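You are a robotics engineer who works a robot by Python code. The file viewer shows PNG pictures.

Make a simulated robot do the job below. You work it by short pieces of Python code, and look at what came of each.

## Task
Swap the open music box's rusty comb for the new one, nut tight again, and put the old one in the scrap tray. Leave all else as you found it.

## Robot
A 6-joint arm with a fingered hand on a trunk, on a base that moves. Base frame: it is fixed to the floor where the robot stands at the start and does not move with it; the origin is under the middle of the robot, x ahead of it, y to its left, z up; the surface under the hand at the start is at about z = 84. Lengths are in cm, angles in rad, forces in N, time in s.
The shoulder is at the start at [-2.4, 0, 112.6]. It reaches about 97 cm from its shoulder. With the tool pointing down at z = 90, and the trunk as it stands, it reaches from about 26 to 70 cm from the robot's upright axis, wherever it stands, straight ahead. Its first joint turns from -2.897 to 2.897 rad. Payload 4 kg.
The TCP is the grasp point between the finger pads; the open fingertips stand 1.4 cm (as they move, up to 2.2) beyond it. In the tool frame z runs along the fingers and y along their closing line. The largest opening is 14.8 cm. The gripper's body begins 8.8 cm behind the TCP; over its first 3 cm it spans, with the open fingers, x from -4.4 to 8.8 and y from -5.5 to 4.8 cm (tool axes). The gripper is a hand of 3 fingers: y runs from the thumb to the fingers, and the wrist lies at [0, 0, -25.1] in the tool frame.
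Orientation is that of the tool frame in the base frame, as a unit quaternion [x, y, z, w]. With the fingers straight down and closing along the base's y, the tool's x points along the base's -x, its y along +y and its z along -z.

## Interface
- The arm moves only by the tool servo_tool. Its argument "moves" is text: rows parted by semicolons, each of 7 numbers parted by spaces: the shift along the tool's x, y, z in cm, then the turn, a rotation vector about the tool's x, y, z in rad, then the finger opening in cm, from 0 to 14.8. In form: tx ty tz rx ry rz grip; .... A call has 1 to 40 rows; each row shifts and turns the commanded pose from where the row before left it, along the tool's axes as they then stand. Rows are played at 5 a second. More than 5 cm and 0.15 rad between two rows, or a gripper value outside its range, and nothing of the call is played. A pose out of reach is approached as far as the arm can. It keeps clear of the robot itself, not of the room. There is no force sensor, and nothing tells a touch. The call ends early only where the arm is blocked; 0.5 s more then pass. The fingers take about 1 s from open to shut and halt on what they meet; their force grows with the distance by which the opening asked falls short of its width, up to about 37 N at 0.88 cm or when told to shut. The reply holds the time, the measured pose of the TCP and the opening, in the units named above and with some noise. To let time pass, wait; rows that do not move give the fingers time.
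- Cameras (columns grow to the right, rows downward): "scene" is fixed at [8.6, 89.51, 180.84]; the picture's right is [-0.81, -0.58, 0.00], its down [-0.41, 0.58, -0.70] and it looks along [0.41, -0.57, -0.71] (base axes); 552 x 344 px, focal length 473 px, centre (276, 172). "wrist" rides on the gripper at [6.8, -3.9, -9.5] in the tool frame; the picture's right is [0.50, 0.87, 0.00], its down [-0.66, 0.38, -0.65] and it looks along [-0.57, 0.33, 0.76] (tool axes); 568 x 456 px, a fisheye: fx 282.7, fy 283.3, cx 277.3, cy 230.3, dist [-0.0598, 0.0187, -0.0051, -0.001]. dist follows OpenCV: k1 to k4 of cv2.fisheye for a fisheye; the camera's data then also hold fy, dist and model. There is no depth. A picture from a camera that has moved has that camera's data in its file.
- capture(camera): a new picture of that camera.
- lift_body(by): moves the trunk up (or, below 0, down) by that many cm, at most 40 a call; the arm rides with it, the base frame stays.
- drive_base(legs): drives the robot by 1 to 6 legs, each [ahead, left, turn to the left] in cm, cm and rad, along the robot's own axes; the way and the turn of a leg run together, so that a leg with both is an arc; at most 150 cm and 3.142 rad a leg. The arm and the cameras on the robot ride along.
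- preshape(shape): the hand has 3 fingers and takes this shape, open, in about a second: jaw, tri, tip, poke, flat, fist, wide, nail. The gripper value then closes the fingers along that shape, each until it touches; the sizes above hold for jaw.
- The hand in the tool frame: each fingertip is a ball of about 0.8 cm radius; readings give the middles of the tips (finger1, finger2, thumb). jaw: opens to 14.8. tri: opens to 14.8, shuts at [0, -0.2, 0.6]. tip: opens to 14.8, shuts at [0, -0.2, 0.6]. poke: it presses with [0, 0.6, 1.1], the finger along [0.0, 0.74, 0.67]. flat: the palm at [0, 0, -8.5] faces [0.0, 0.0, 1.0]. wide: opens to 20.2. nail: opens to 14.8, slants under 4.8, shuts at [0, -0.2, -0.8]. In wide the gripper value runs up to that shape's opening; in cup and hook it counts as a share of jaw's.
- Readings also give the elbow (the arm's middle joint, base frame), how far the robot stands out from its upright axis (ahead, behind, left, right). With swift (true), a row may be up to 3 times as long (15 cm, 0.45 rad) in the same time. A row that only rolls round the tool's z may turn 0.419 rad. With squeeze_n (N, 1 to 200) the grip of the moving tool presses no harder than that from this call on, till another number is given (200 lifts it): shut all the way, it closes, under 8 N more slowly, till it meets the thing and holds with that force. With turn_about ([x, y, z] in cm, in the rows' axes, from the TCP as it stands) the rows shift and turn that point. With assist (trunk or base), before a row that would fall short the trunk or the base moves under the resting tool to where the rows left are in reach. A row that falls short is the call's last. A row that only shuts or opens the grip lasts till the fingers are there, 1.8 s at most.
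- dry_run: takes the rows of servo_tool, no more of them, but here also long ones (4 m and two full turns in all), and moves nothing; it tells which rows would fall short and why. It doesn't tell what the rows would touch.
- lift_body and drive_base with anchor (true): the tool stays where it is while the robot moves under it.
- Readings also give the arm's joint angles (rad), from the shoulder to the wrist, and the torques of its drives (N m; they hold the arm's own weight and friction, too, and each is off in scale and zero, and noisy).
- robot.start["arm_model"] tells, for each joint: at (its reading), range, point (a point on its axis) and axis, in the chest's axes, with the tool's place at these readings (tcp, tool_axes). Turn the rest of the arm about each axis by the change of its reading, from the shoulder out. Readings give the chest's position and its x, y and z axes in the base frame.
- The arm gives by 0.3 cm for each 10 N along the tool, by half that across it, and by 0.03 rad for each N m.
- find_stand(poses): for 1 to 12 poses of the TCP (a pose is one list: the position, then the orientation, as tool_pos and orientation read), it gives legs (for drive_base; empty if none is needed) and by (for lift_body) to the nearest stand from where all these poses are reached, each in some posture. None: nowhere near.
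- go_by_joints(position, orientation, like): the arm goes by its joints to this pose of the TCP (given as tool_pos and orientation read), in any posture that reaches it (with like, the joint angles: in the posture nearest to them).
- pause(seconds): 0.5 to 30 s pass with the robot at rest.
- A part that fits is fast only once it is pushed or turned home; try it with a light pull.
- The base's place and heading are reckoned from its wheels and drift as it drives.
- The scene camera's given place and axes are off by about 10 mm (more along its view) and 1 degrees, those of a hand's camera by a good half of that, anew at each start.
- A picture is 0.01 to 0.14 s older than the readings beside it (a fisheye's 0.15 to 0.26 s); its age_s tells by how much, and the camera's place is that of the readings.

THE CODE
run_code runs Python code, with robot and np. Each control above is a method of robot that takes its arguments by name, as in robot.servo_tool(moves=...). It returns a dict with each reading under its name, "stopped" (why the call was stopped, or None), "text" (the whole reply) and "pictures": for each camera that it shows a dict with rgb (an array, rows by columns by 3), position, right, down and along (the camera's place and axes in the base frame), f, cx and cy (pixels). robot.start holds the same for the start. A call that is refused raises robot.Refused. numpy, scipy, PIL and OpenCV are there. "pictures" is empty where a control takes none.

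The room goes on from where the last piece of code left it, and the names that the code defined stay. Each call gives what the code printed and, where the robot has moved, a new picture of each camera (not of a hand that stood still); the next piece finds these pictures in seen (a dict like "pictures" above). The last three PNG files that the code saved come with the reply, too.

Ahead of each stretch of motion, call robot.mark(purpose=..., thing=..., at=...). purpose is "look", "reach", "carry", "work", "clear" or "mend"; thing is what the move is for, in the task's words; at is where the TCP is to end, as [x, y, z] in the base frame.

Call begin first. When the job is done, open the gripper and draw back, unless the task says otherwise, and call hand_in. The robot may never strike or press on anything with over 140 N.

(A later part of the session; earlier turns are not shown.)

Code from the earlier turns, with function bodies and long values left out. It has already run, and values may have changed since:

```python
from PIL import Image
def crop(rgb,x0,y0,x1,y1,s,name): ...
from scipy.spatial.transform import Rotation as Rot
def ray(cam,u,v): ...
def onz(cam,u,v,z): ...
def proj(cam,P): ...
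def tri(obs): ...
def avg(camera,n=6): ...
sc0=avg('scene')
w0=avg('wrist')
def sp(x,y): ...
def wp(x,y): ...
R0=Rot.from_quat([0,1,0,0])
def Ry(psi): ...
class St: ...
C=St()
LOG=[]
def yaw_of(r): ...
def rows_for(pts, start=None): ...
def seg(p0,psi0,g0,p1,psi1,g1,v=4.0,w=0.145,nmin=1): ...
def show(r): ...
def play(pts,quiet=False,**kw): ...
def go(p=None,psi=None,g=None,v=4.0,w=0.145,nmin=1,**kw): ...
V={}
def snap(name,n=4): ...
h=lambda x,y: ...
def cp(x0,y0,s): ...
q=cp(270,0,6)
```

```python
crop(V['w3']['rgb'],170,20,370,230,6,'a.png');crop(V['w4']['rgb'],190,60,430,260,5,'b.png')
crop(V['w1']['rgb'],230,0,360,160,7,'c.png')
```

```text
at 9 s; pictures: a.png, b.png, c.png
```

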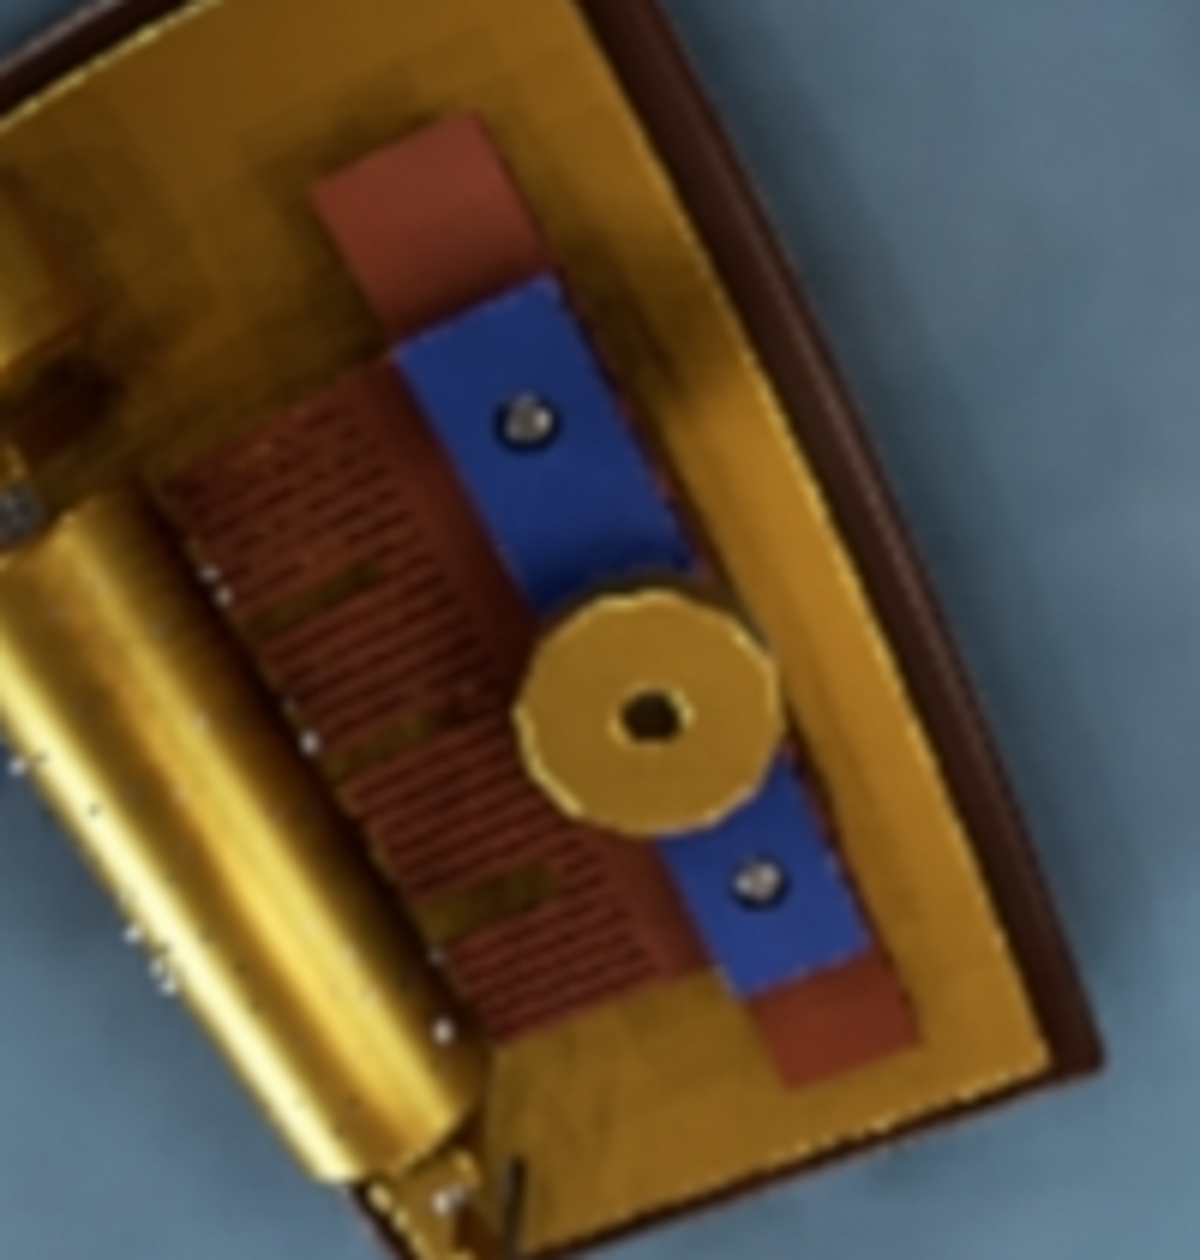

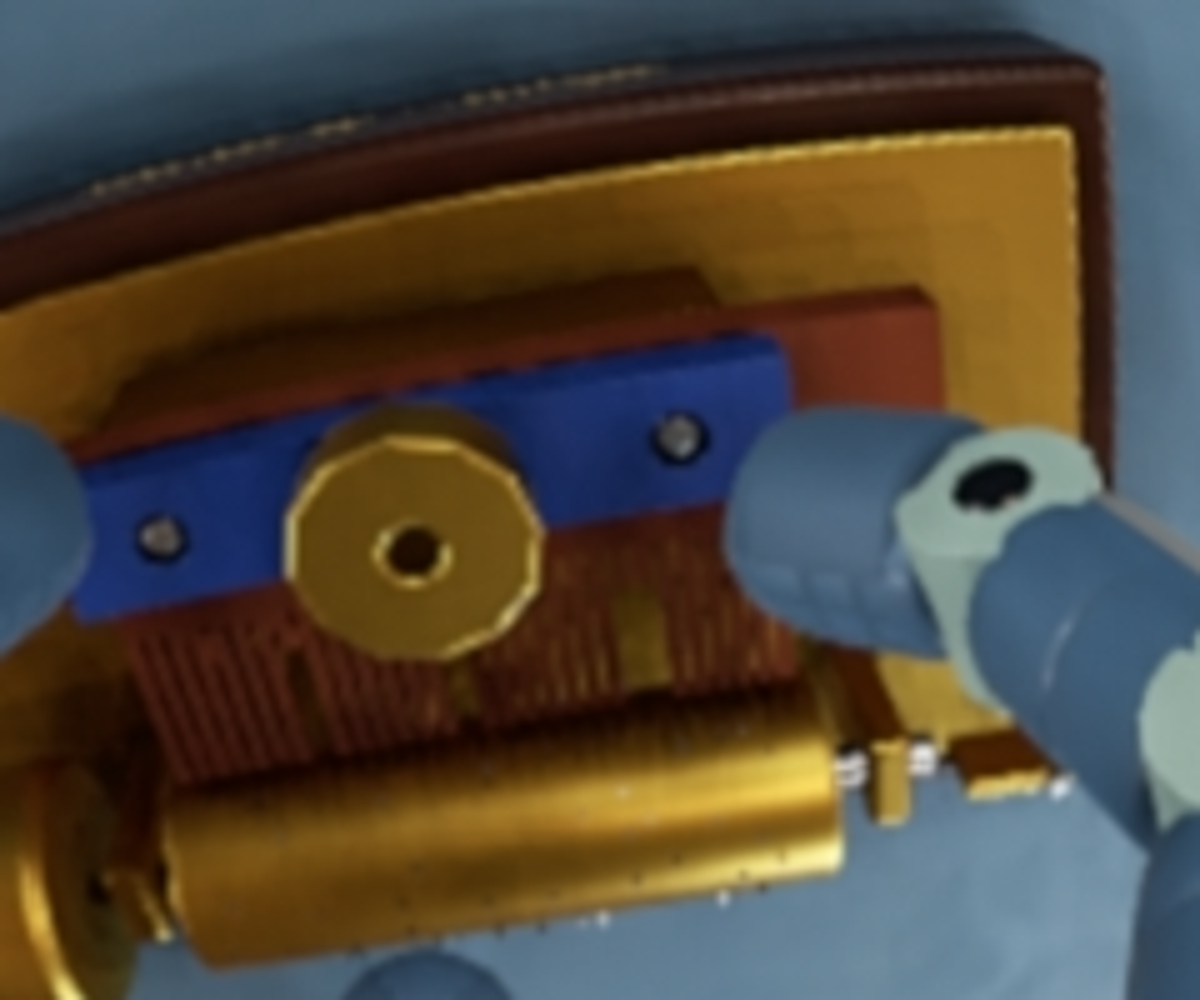

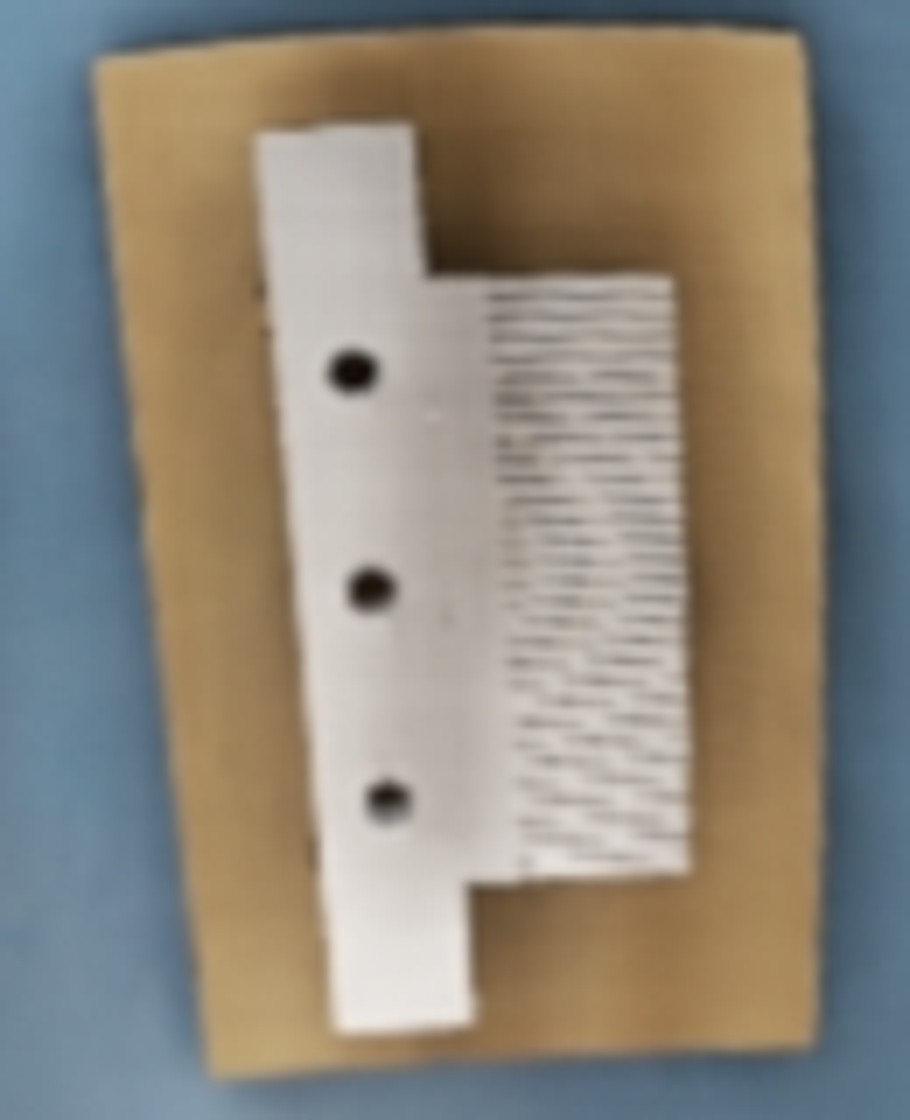

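```python
from scipy.optimize import least_squares
OB={}
def add(view,conv,**pts):
    for k,v in pts.items(): OB.setdefault(k,{})[view]=conv(*v)
add('w2',cp(270,0,6),nut=(715,699),bh1=(481,787),bh2=(851,543),bar1f=(361,795),bar1b=(435,892),bar2f=(899,443),bar2b=(958,548),ear1f=(222,850),ear1b=(309,956),ear2f=(980,366),ear2b=(1038,476),pl1b=(178,1050),pl2b=(1121,431))
add('w3',cp(170,20,6),nut=(651,716),bh1=(759,882),bh2=(527,421),bar1f=(738,999),bar1b=(868,945),bar2f=(393,350),bar2b=(550,277),ear1f=(790,1092),ear1b=(920,1043),ear2f=(310,188),ear2b=(468,112),pl1b=(1047,1061))
add('w4',cp(190,60,5),nut=(413,552),bh1=(680,438),bh2=(162,539),bar1b=(786,355),ear1b=(936,305),pl1b=(1071,130))
add('w4',h,pl2b=(284,275))
add('w1',cp(230,0,7),h1=(388,802),h2=(371,590),h3=(353,372),b1=(211,1079),b2=(816,1047),b3=(804,37),b4=(94,65),ne1b=(335,1033),ne1f=(475,1025),ne2b=(254,133),ne2f=(413,125),nt1=(692,873),nt2=(673,275))
add('w0',wp,h1=(292,516),h2=(348,433),h3=(406,348),b1=(108,565),b2=(343,670),b4=(387,123),ne1b=(205,592),ne1f=(258,617),ne2b=(437,230),ne2f=(495,268),nt1=(372,598),nt2=(529,381))
add('w2',h,b1=(260,396),b2=(349,296),b3=(158,119),h3=(135,269),nt2=(152,202),stc=(540,554),stc2=(1020,277))
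add('w0',h,stc=(583,567)); add('w1',h,stc=(604,562))
add('w3',h,b2=(567,527),b3=(366,581),b1=(616,607))
add('w4',h,b2=(931,346),b1=(1043,339),h1=(1014,438),h2=(999,477),h3=(984,512))
def corr(cam,m,dv=None):
    c=dict(cam);Rm=np.c_[cam['right'],cam['down'],cam['along']]
    U,_,Vt=np.linalg.svd(Rm);Rm=U@Vt
    pos=cam['position']+Rm@m[:3];Rn=Rm@Rot.from_rotvec(m[3:6]).as_matrix()
    if dv is not None:
        dR=Rot.from_rotvec(dv[3:]).as_matrix();pos=cam['tp']+dR@(pos-cam['tp'])+dv[:3];Rn=dR@Rn
    c['position']=pos;c['right'],c['down'],c['along']=Rn.T
    return c
def BA(sp_=0.03,sr_=0.002,verbose=True):
    global MOUNT,PTS,DV
    names=[k for k in OB if len(OB[k])>1];views=sorted({v for k in names for v in OB[k]})
    P0=np.array([tri([(V[v],*uv) for v,uv in OB[k].items()])[0] for k in names])
    def unpack(x): return x[:6],x[6:6+6*len(views)].reshape(-1,6),x[6+6*len(views):].reshape(-1,3)
    idx={v:[i for i,k in enumerate(names) if v in OB[k]] for v in views}
    uv={v:np.array([OB[names[i]][v] for i in idx[v]]) for v in views}
    def res(x):
        m,dv,P=unpack(x);out=[m[:3]/0.5,m[3:]/0.01,(dv[:,:3]/sp_).ravel(),(dv[:,3:]/sr_).ravel()]
        for j,v in enumerate(views): out.append(((proj(corr(V[v],m,dv[j]),P[idx[v]])-uv[v])/0.4).ravel())
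        return np.concatenate(out)
    s=least_squares(res,np.r_[np.zeros(6+6*len(views)),P0.ravel()],loss='soft_l1')
    m,dv,P=unpack(s.x);MOUNT=m;PTS=dict(zip(names,P));DV=dict(zip(views,dv))
    cov=np.linalg.inv(s.jac.T@s.jac);sd=np.sqrt(np.diag(cov))
    print('mount',m,'sd',sd[:6],'cost',s.cost)
    if verbose:
        for v in views: print(v,DV[v])
        for i,k in enumerate(names):
            print(k,P[i],'sd',sd[6+6*len(views)+3*i:][:3].round(2),{v:round(float(np.linalg.norm(proj(corr(V[v],m,DV[v]),P[i])[0]-u)),1) for v,u in OB[k].items()})
BA()
for i in range(3):
    r=robot.capture(camera='wrist');c=r['pictures']['wrist'];print(list(r.keys()),c['position'],c['along'])
```

```text
mount [ 0.084  0.152  0.19  -0.002  0.003  0.001] sd [0.06  0.362 0.419 0.003 0.002 0.003] cost 32.897698687714836
w0 [ 0.012 -0.007  0.    -0.002 -0.001 -0.001]
w1 [-0.019  0.01  -0.033  0.001  0.004  0.001]
w2 [-0.01   0.008  0.012 -0.    -0.    -0.002]
w3 [ 0.013 -0.07   0.032 -0.002 -0.001  0.   ]
w4 [ 0.002  0.022 -0.012 -0.     0.     0.003]
nut [54.808 38.153 92.282] sd [0.04 0.05 0.56] {'w2': 0.2, 'w3': 0.1, 'w4': 0.2}
bh1 [55.22  34.96  90.582] sd [0.04 0.04 0.56] {'w2': 0.2, 'w3': 0.3, 'w4': 0.1}
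bh2 [54.401 41.325 90.581] sd [0.05 0.07 0.56] {'w2': 0.5, 'w3': 0.3, 'w4': 0.4}
bar1f [54.515 33.469 90.649] sd [0.04 0.04 0.56] {'w2': 0.0, 'w3': 0.0}
bar1b [56.288 33.694 90.607] sd [0.03 0.04 0.56] {'w2': 0.3, 'w3': 0.6, 'w4': 0.2}
bar2f [53.338 42.589 90.584] sd [0.05 0.08 0.56] {'w2': 0.1, 'w3': 0.1}
bar2b [55.155 42.833 90.53 ] sd [0.05 0.08 0.57] {'w2': 0.6, 'w3': 0.3}
ear1f [54.664 31.332 89.831] sd [0.06 0.05 0.56] {'w2': 0.9, 'w3': 0.5}
ear1b [56.662 31.585 89.856] sd [0.04 0.05 0.56] {'w2': 0.3, 'w3': 0.8, 'w4': 0.3}
ear2f [53.006 44.685 89.817] sd [0.06 0.09 0.57] {'w2': 0.4, 'w3': 0.3}
ear2b [54.897 44.923 89.824] sd [0.06 0.1  0.57] {'w2': 0.0, 'w3': 0.0}
pl1b [58.54  28.539 86.894] sd [0.04 0.06 0.56] {'w2': 0.3, 'w3': 1.0, 'w4': 0.4}
pl2b [56.081 48.46  86.613] sd [0.06 0.15 0.58] {'w2': 0.4, 'w4': 0.2}
h1 [44.824 10.943 86.492] sd [0.07 0.07 0.56] {'w1': 0.0, 'w0': 0.1, 'w4': 0.0}
h2 [41.638 10.593 86.498] sd [0.07 0.07 0.56] {'w1': 0.2, 'w0': 0.2, 'w4': 0.2}
h3 [38.455 10.262 86.501] sd [0.08 0.08 0.55] {'w1': 0.2, 'w0': 0.1, 'w2': 0.1, 'w4': 0.4}
b1 [50.431  8.368 84.041] sd [0.07 0.08 0.56] {'w1': 0.3, 'w0': 0.6, 'w2': 0.0, 'w3': 0.3, 'w4': 1.0}
b2 [49.422 18.344 83.945] sd [0.06 0.06 0.56] {'w1': 0.2, 'w0': 0.3, 'w2': 0.4, 'w3': 0.2, 'w4': 0.5}
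b3 [32.563 16.502 83.861] sd [0.11 0.09 0.56] {'w1': 0.5, 'w2': 0.4, 'w3': 0.3}
b4 [33.621  6.551 84.077] sd [0.11 0.1  0.58] {'w1': 0.4, 'w0': 0.6}
ne1b [48.454 10.299 86.589] sd [0.1  0.07 0.58] {'w1': 0.2, 'w0': 0.3}
ne1f [48.241 12.354 86.633] sd [0.1  0.07 0.58] {'w1': 0.1, 'w0': 0.1}
ne2b [35.     8.87  86.098] sd [0.1  0.09 0.58] {'w1': 0.4, 'w0': 0.6}
ne2f [34.813 10.914 86.433] sd [0.08 0.09 0.57] {'w1': 0.1, 'w0': 0.1}
nt1 [45.719 15.398 86.332] sd [0.09 0.09 0.59] {'w1': 0.0, 'w0': 0.1}
nt2 [36.797 14.4   86.401] sd [0.08 0.08 0.55] {'w1': 0.6, 'w0': 0.3, 'w2': 0.2}
stc [73.166 15.091 83.719] sd [0.13 0.08 0.58] {'w2': 0.6, 'w0': 0.5, 'w1': 0.1}
['stopped', 'text', 'taken', 'pictures'] [ 62.48  37.34 105.99] [-0.652  0.056 -0.756]
['stopped', 'text', 'taken', 'pictures'] [ 62.48  37.34 105.99] [-0.652  0.056 -0.756]
['stopped', 'text', 'taken', 'pictures'] [ 62.48  37.34 105.99] [-0.652  0.056 -0.756]
at 9 s; pictures: none, as the robot has not moved
```

```python
from PIL import ImageDraw
def cam_of(n): return corr(V[n],MOUNT,DV.get(n))
def tipsW(c): return c['tp']+Rot.from_quat(c['tq']).apply(c['tips'])
def ball(cam,P,r=0.8):
    d=P-cam['position'];L=np.linalg.norm(d);d/=L
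    a=np.cross(d,[0,0.1,1]);a/=np.linalg.norm(a);b=np.cross(d,a);t=np.linspace(0,2*np.pi,40)
    return P+r/np.sqrt(1-r*r/L/L)*(np.outer(np.cos(t),a)+np.outer(np.sin(t),b))
def over(cam,box,s,name,lines=[],dots=[],gain=1.0):
    x0,y0,x1,y1=box
    a=cam['rgb'][y0:y1,x0:x1].astype(float)
    a=(255*(a/255)**(1/gain)).astype(np.uint8)
    im=Image.fromarray(a).resize(((x1-x0)*s,(y1-y0)*s),Image.BICUBIC);d=ImageDraw.Draw(im)
    f=lambda P:[((u-x0+.5)*s-.5,(v-y0+.5)*s-.5) for u,v in proj(cam,P)]
    for L in lines: d.line(f(L),fill=(0,255,0),width=1)
    for P in dots:
        (u,v),=f(P);d.ellipse([u-2,v-2,u+2,v+2],fill=(255,0,255))
    im.save(name)
for n,fn in [('w4','a.png'),('w3','b.png'),('w1','c.png')]:
    c=corr(V[n],MOUNT);T=tipsW(V[n])
    over(c,(70,100,490,340),3,fn,[ball(c,t) for t in T],list(T))
```

```text
at 9 s; pictures: a.png, b.png, c.png
```

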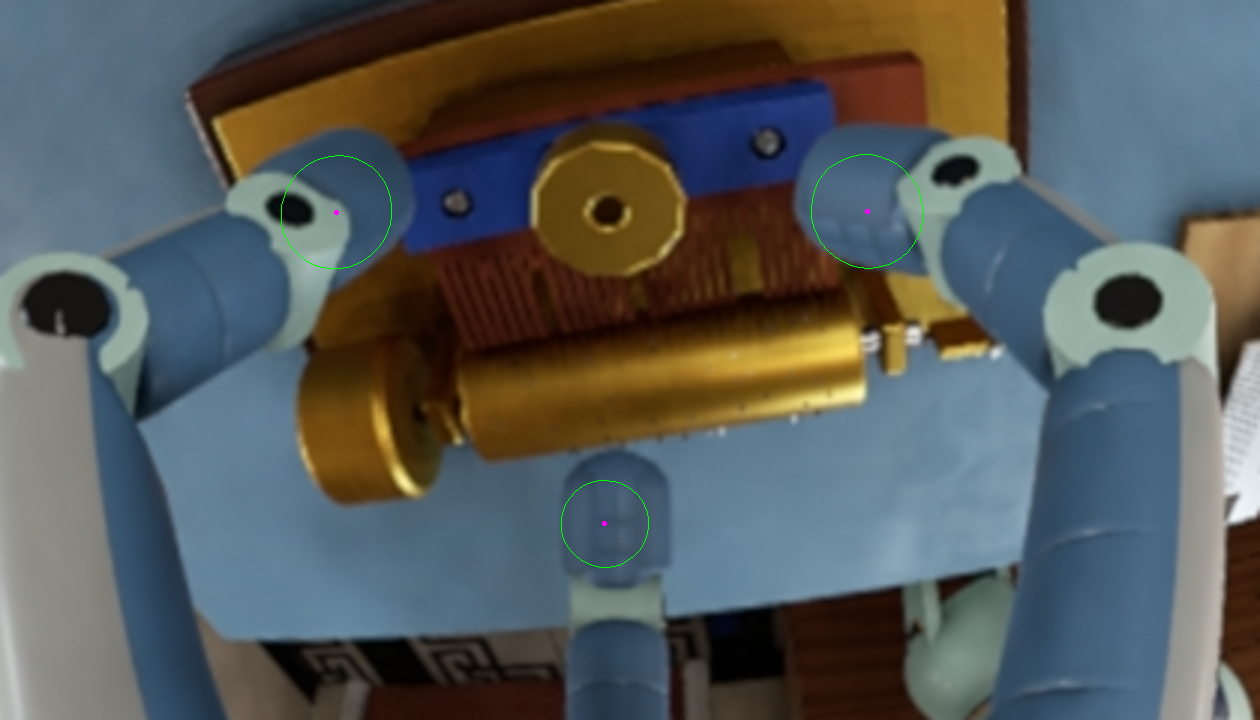

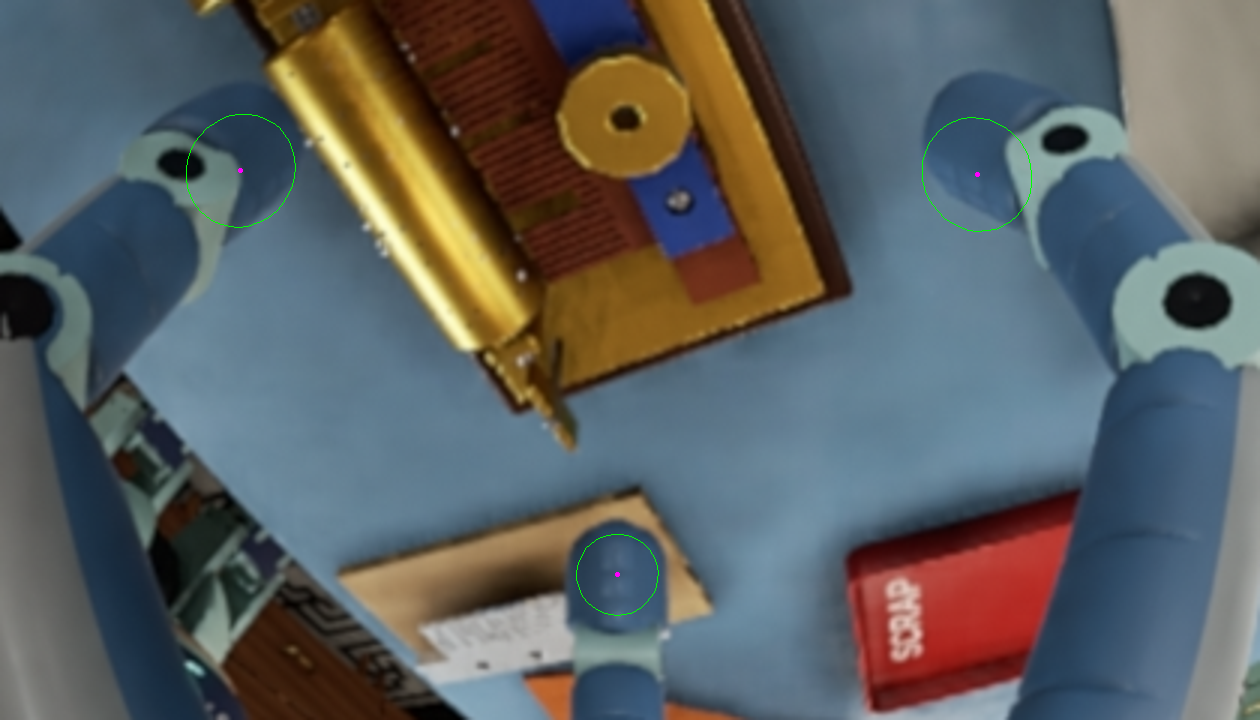

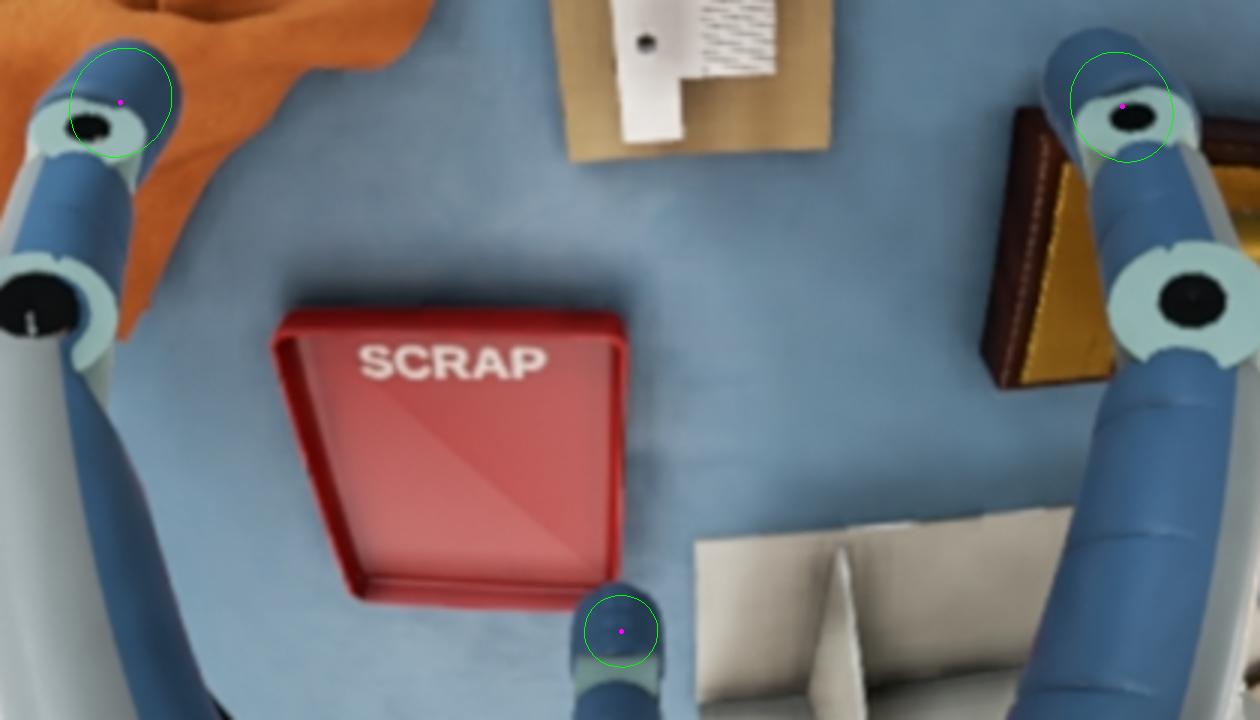

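```python
def toolcam(n):
    c=corr(V[n],MOUNT);Rt=Rot.from_quat(V[n]['tq']).inv()
    d=dict(c);d['position']=Rt.apply(c['position']-V[n]['tp'])
    for k in ['right','down','along']: d[k]=Rt.apply(c[k])
    return d
print(toolcam('w4')['position'],toolcam('w1')['position'])
q=cp(70,100,3)
sil={'w4':{2:[(414,190),(405,155),(385,135),(355,128),(408,225)],0:[(796,195),(803,155),(825,132),(860,125),(805,230)],1:[(562,500),(577,467),(615,451),(655,467),(670,500)]},
'w1':{2:[(183,92),(172,60),(150,43),(125,39),(95,47)],0:[(1043,80),(1053,50),(1075,33),(1100,28),(1130,37)],1:[(572,625),(585,595),(617,581),(650,595),(663,625)]}}
ang={0:np.radians(30),1:np.radians(150),2:np.radians(-90)}
for n in sil:
    c=toolcam(n)
    def res(x):
        o=[]
        for f,ps in sil[n].items():
            P=np.array([x[0]*np.cos(ang[f]),x[0]*np.sin(ang[f]),x[1]])
            for p in ps:
                a,d=ray(c,*q(*p));o.append(np.linalg.norm(np.cross(P-a,d))-x[2])
        return o
    s=least_squares(res,[4.3 if n=='w4' else 8.2,0.6,0.9]);print(n,s.x,np.round(s.fun,2))
crop(V['w4']['rgb'],320,120,480,240,7,'a.png')
```

```text
[ 6.716 -3.622 -9.454] [ 6.466 -3.698 -9.475]
w4 [4.363 1.093 1.048] [-0.01  0.03  0.03 -0.03  0.   -0.    0.05  0.05 -0.01  0.   -0.19 -0.13
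 -0.02  0.09  0.13]
w1 [8.202 0.791 0.997] [-0.1  -0.1  -0.09 -0.07 -0.    0.09  0.12  0.1   0.07  0.01  0.05  0.02
 -0.   -0.05 -0.05]
at 9 s; pictures: a.png
```

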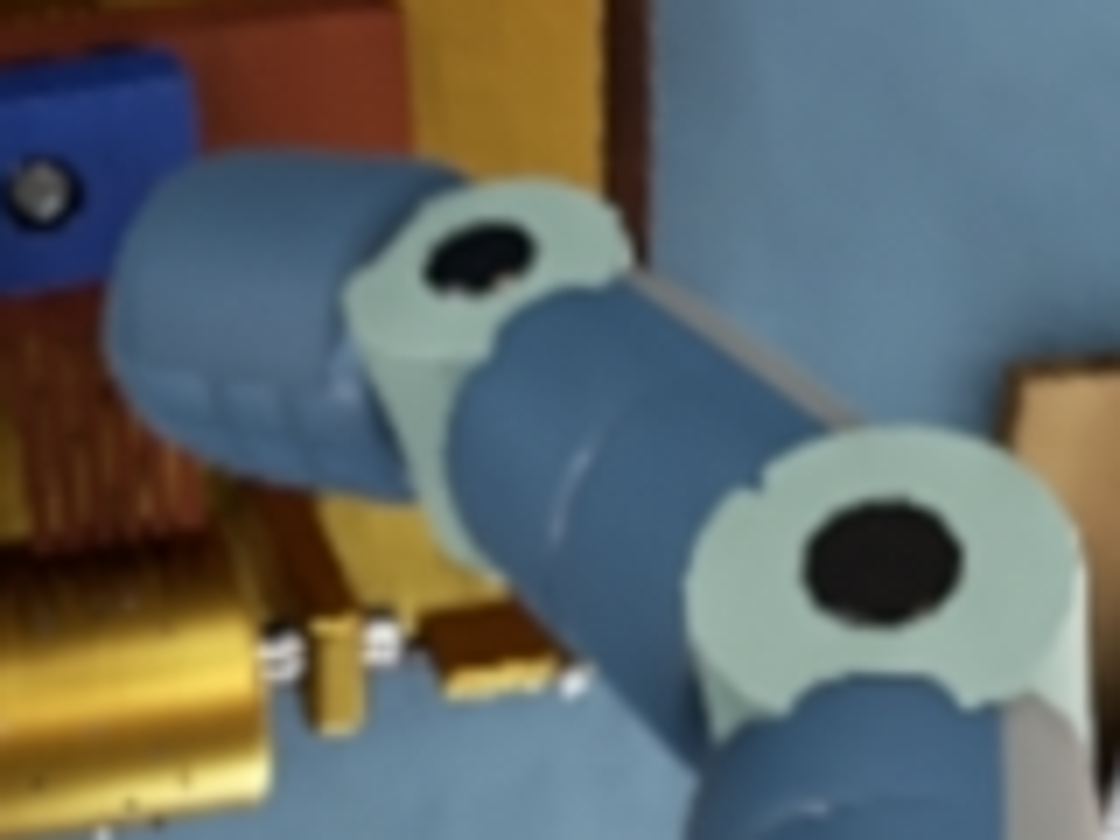

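```python
V['w0']['cmd']=(np.array([40.0,-7.57,112.04]),0.0,14.8)
for n in ['w0','w1','w2','w3','w4']:
    c=V[n];p,psi,g=c['cmd'];Ri=Ry(psi).inv()
    Rt=Rot.from_quat(c['tq']).inv()
    print(n,'cam in cmd frame',Ri.apply(c['position']-p),Ri.apply(c['right']),Ri.apply(c['along']),' in read frame',Rt.apply(c['position']-c['tp']),Rt.apply(c['along']))
print(robot.capture(camera='wrist')['taken'])
print(robot.dry_run(moves='0 0 0 0 0 0 7'))
print(LOG[-1][3]['text'])
```

```text
w0 cam in cmd frame [ 6.67 -3.98 -9.53] [0.5   0.866 0.   ] [-0.566  0.327  0.757]  in read frame [ 6.679 -3.98  -9.517] [-0.568  0.327  0.756]
w1 cam in cmd frame [ 6.539 -3.903 -9.6  ] [ 0.502  0.865 -0.002] [-0.564  0.329  0.758]  in read frame [ 6.631 -3.891 -9.52 ] [-0.566  0.326  0.757]
w2 cam in cmd frame [ 6.763 -3.896 -9.49 ] [0.501 0.866 0.001] [-0.565  0.326  0.758]  in read frame [ 6.661 -4.037 -9.325] [-0.566  0.327  0.757]
w3 cam in cmd frame [ 6.895 -3.855 -9.35 ] [0.501 0.865 0.004] [-0.567  0.326  0.756]  in read frame [ 6.806 -3.9   -9.34 ] [-0.565  0.326  0.758]
w4 cam in cmd frame [ 6.982 -3.937 -9.49 ] [ 0.498  0.867 -0.002] [-0.567  0.326  0.756]  in read frame [ 6.881 -3.815 -9.498] [-0.567  0.328  0.755]

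{'stopped': None, 'text': 'every row is in reach\nfingertips at the last pose, as now bent (base frame): [[56.4, 34.3, 95.9], [50.4, 38.5, 95.9], [57.1, 41.7, 95.9]]', 'every row is in reach': '', 'fingertips at the last pose, as now bent (base frame)': [[56.4, 34.3, 95.9], [50.4, 38.5, 95.9], [57.1, 41.7, 95.9]], 'pictures': {}}
clock: 8.7
tool_pos: [54.67, 38.16, 96.48]
orientation: [0.953, -0.302, 0.001, 0.001]
opening: 6.91
shape: jaw
fingertips: [[3.71, 2.1, 0.66], [-3.74, 2.11, 0.57], [0.03, -4.35, 0.6]]
joint angles: [-0.604, 0.948, 0.0, 0.803, -0.079, 1.285, 2.805]
joint torques: [-1.43, -24.78, -0.16, -6.83, -0.2, 0.09, 0.02]
elbow: [26.56, 18.74, 127.88]
joints allow a turn about the tool's z of: [0.175, -5.76]
trunk travel left (down, up): [-27.6, 4.1]
robot x, y, heading: [0.13, -0.03, 0.004]
stands out: [65.5, 27.7, 45.1, 26.0]
chest position: [-5.45, 0.02, 112.97]
chest axes: [[0.9913, 0.0, -0.1316], [0.0, 1.0, -0.0001], [0.1316, 0.0001, 0.9913]]
at 9 s; pictures: scene, wrist
```

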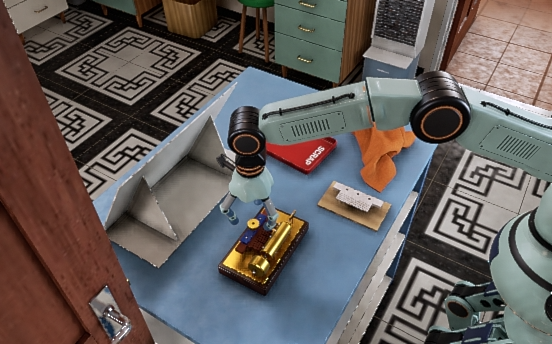

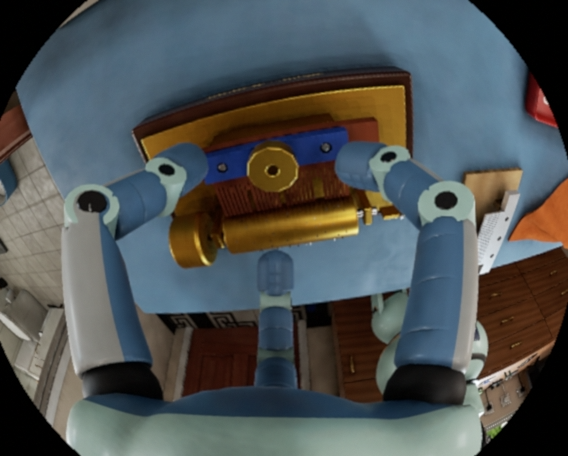

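```python
Mr=np.array([0.5,np.sqrt(3)/2,0]);Ma=np.array([-0.5665,0.3271,0.7564]);Ma/=np.linalg.norm(Ma);Md=np.cross(Ma,Mr)
MN=np.c_[Mr,Md,Ma];MP=np.array([6.755,-3.9,-9.5])
def toolpose(c):
    Rm=np.c_[c['right'],c['down'],c['along']];U,_,Vt=np.linalg.svd(Rm);Rm=U@Vt
    Rt=Rm@MN.T;return c['position']-Rt@MP,Rot.from_matrix(Rt)
def yawR(R):
    M=(R*R0.inv()).as_matrix();return np.arctan2(M[1,0],M[0,0])
def tcam(c):
    d=dict(c);d['position']=MP;d['right'],d['down'],d['along']=MN.T
    return corr(d,MOUNT)
def rep(n):
    c=V[n];p,R=toolpose(c);print(n,'true',p,'minus cmd',p-c['cmd'][0],'dpsi %.4f'%((yawR(R)-c['cmd'][1]+np.pi)%(2*np.pi)-np.pi),'tilt',R.apply([0,0,1])[:2])
for n in V: rep(n)
def fitsil(n,S_):
    c=tcam(V[n])
    def res(x):
        o=[]
        for f,ps in S_.items():
            P=np.array([x[0]*np.cos(ang[f]),x[0]*np.sin(ang[f]),x[1]])
            for p in ps:
                a,d=ray(c,*p);o.append(np.linalg.norm(np.cross(P-a,d))-x[2])
        return o
    s=least_squares(res,[V[n]['cmd'][2]/2+.8,0.6,0.9]);print(n,s.x,np.round(s.fun,2))
for n in sil: fitsil(n,{f:[q(*p) for p in ps] for f,ps in sil[n].items()})
def onside(c,uv,f,hw):
    e=np.array([np.cos(ang[f]),np.sin(ang[f]),0]);nn=np.array([-e[1],e[0],0])
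    if nn@c['position']<0: nn=-nn
    o,d=ray(c,*uv);P=o+d*(hw-o@nn)/(d@nn);return np.array([P@e,P[2]])
c=tcam(V['w4'])
for hw in [0.9,1.0,1.1]:
    print(hw,'w4',[onside(c,h(*uv),f,hw) for uv,f in [((777,314),0),((334,340),2),((892,401),0),((184,404),2)]])
    print(hw,'w1',[onside(c,h(*uv),f,hw) for uv,f in [((895,277),0),((198,285),2),((935,400),0),((163,403),2)]])
def circ(P,r,n=48):
    t=np.linspace(0,2*np.pi,n);return np.array(P)+r*np.c_[np.cos(t),np.sin(t),0*t]
N=PTS['nut']
over(cam_of('w4'),(230,125,320,205),12,'a.png',[circ(N,1.42),circ(N-[0,0,1.0],1.42),circ(N-[0,0,1.7],1.42)],gain=1.5)
over(cam_of('w2'),(350,80,430,150),12,'b.png',[circ(N,1.42),circ(N-[0,0,1.0],1.42),circ(N-[0,0,1.7],1.42)],gain=1.5)
```

```text
w0 true [ 40.078  -7.653 112.064] minus cmd [ 0.078 -0.083  0.024] dpsi 0.0005 tilt [-0.    -0.001]
w1 true [ 44.168   9.933 104.085] minus cmd [ 0.168 -0.067  0.085] dpsi 0.0027 tilt [-0.002  0.002]
w2 true [ 51.978  30.025 101.968] minus cmd [-0.022  0.025 -0.032] dpsi 0.0009 tilt [-0.003  0.001]
w3 true [54.413 37.568 99.35 ] minus cmd [ 0.113  0.068 -0.15 ] dpsi 0.0017 tilt [-0.003  0.001]
w4 true [54.709 38.008 96.489] minus cmd [ 0.209 -0.092 -0.011] dpsi -0.0028 tilt [-0.    -0.002]
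w4 [4.316 1.033 1.033] [-0.15 -0.08 -0.03 -0.02 -0.13  0.12  0.16  0.13  0.02  0.12 -0.02 -0.02
 -0.03 -0.02 -0.02]
w1 [8.321 0.951 1.01 ] [-0.05 -0.05 -0.06 -0.06 -0.02  0.05  0.08  0.07  0.06  0.02 -0.01 -0.02
 -0.01 -0.    0.01]
0.9 w4 [array([ 5.316, -0.636]), array([ 4.839, -1.207]), array([ 6.053, -3.865]), array([ 6.329, -4.075])]
0.9 w1 [array([ 7.748, -1.048]), array([ 7.746, -1.309]), array([ 6.628, -4.2  ]), array([ 6.62, -4.23])]
1.0 w4 [array([ 5.29 , -0.794]), array([ 4.819, -1.352]), array([ 6.014, -3.964]), array([ 6.283, -4.17 ])]
1.0 w1 [array([ 7.679, -1.198]), array([ 7.675, -1.452]), array([ 6.578, -4.294]), array([ 6.569, -4.322])]
1.1 w4 [array([ 5.263, -0.951]), array([ 4.799, -1.497]), array([ 5.974, -4.064]), array([ 6.237, -4.264])]
1.1 w1 [array([ 7.61 , -1.348]), array([ 7.604, -1.595]), array([ 6.529, -4.387]), array([ 6.518, -4.414])]
at 9 s; pictures: a.png, b.png
```

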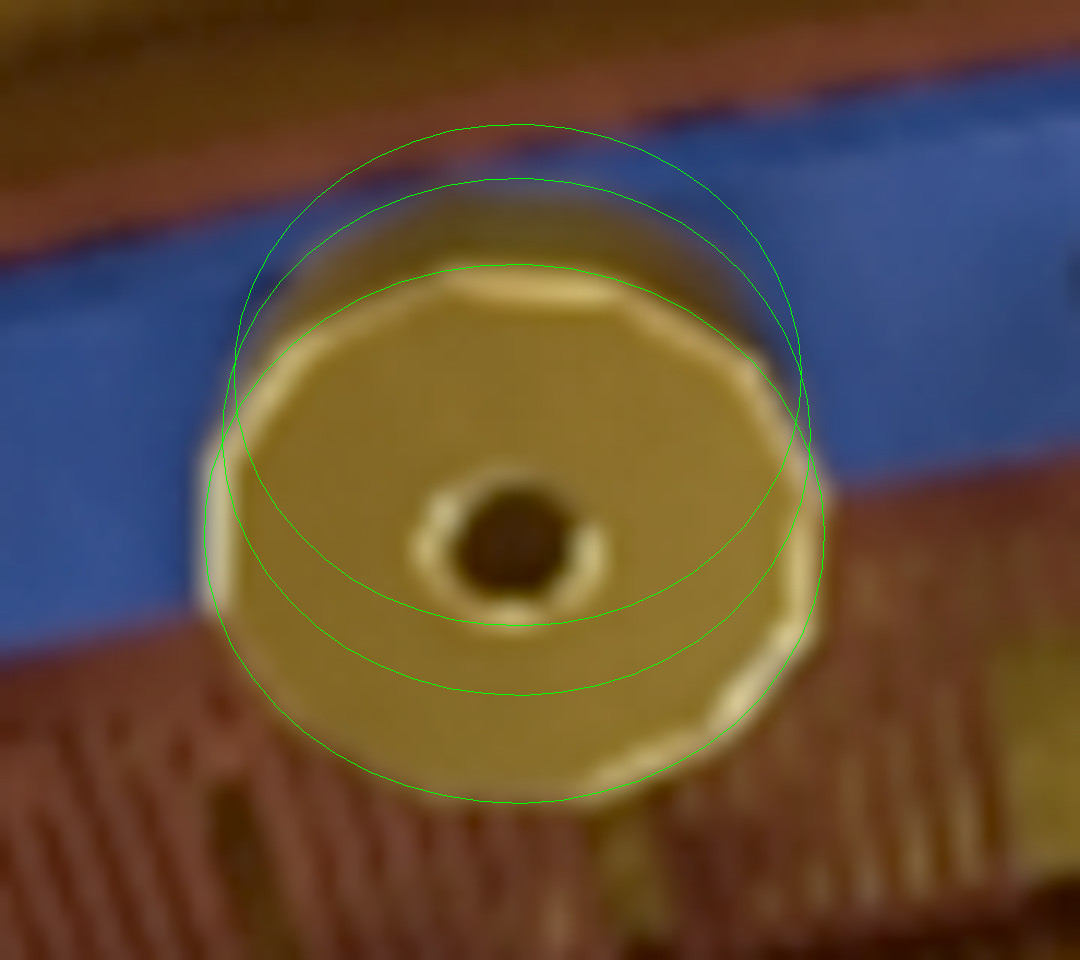

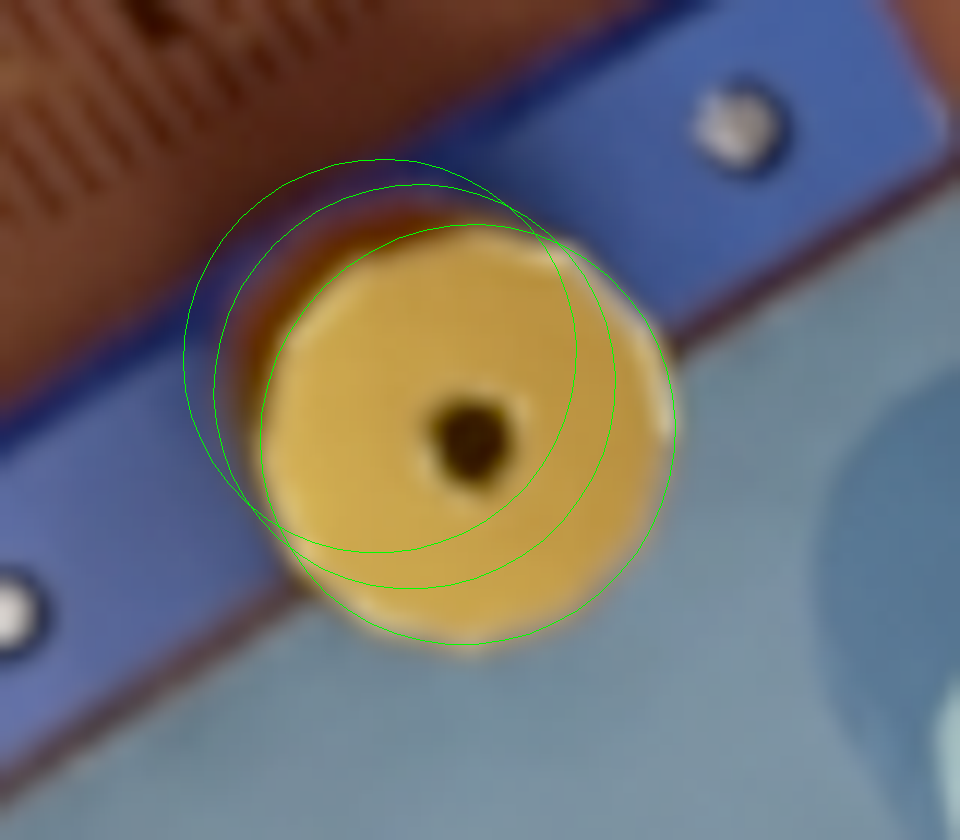

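```python
robot.mark(purpose='reach',thing='nut',at=[54.8,38.15,92.8])
go((54.63,38.22,92.82),-3.85,4.4,v=1.0); snap('w5'); rep('w5')
c=corr(V['w5'],MOUNT)
over(c,(180,130,380,290),6,'a.png',[circ(N,1.42)],[N,PTS['bh1'],PTS['bh2']],gain=1.3)
```

```text
t 9.9 pos [54.65, 38.2, 92.82] err [ 0.02 -0.02  0.  ] psi -3.850 dpsi 0.002 tilt [-0.003 -0.001] open 4.25 stop None
   tips [[2.18, 1.34, 0.45], [-2.18, 1.28, 0.36], [0.01, -2.61, 0.52]] q [-0.599, 0.988, 0.0, 0.829, -0.079, 1.22, 2.899] tau [-1.3, -25.65, -0.14, -6.63, -0.14, 0.01, -0.06]
w5 true [54.742 38.067 92.843] minus cmd [ 0.112 -0.153  0.023] dpsi 0.0022 tilt [-0.002 -0.001]
at 10 s; pictures: scene, wrist, a.png
```

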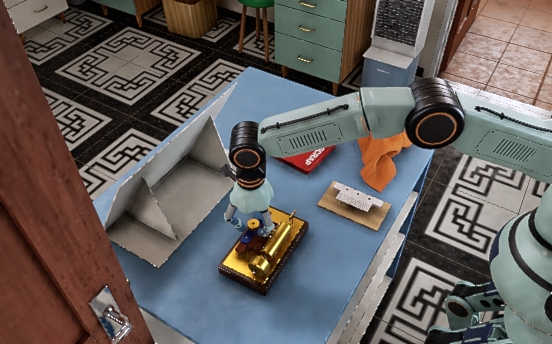

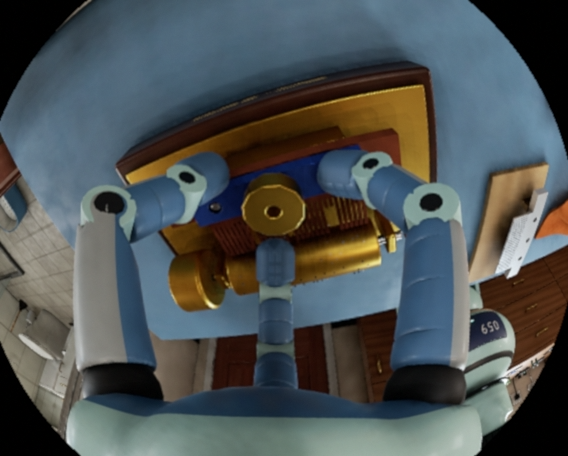

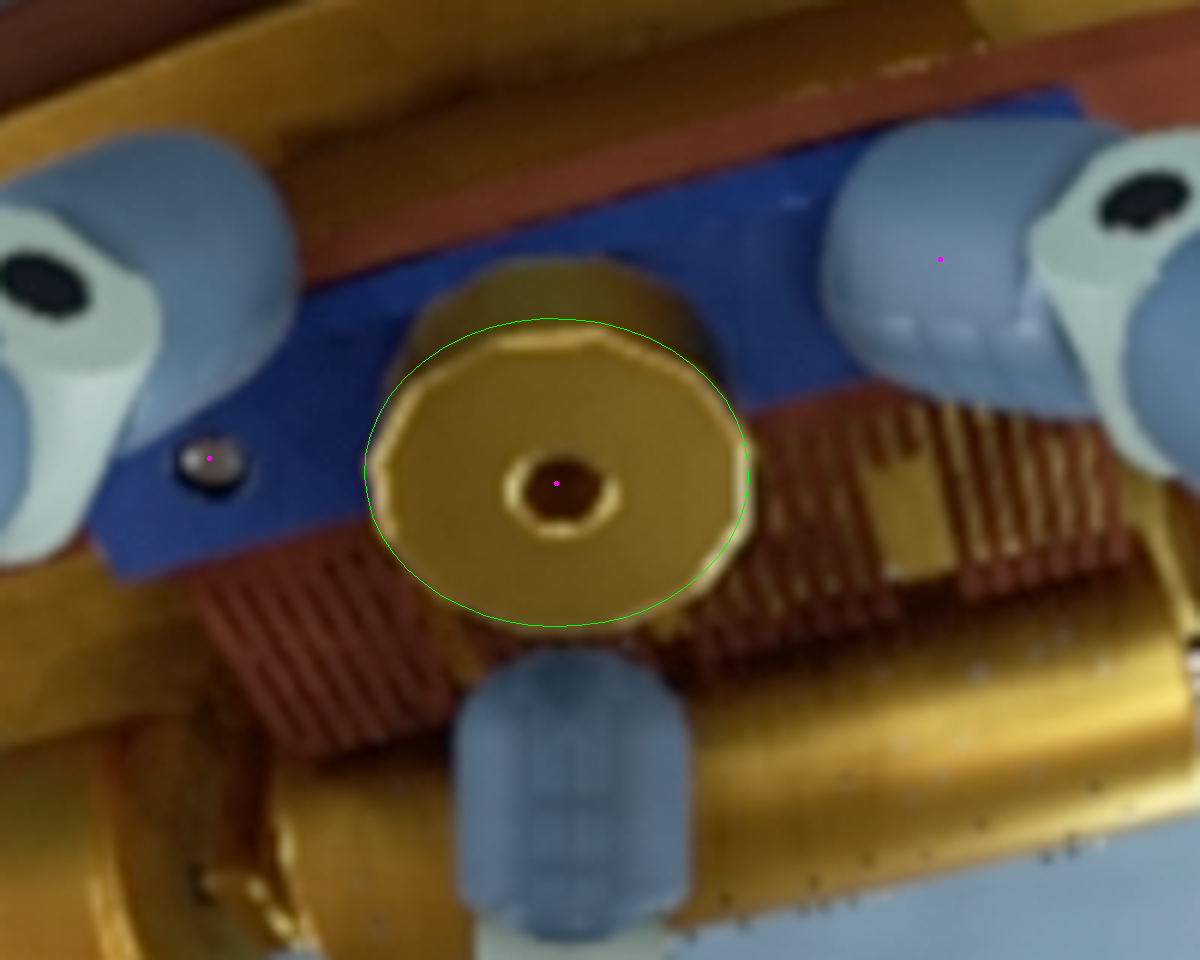

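```python
robot.mark(purpose='work',thing='nut',at=[54.8,38.15,92.8])
play([(np.array([54.68,38.27,92.82]),C.psi,3.8),(np.array([54.68,38.27,92.82]),C.psi,0.0)],squeeze_n=22)
snap('w6');rep('w6')
c=corr(V['w6'],MOUNT)
over(c,(180,130,380,290),6,'a.png',[circ(N,1.42)],[N,PTS['bh1'],PTS['bh2']],gain=1.3)
```

```text
t 11.8 pos [54.64, 38.51, 92.65] err [-0.04  0.24 -0.17] psi -3.850 dpsi 0.004 tilt [-0.002  0.001] open 2.29 stop None
   tips [[1.74, 1.15, 0.44], [-1.43, 0.74, 0.53], [-0.02, -1.7, 0.47]] q [-0.6, 0.993, 0.0, 0.82, -0.079, 1.223, 2.899] tau [0.88, -26.43, -0.48, -6.7, -0.92, 0.46, 0.1]
w6 true [54.643 38.328 92.601] minus cmd [-0.037  0.058 -0.219] dpsi 0.0035 tilt [-0.002 -0.001]
at 12 s; pictures: scene, wrist, a.png
```

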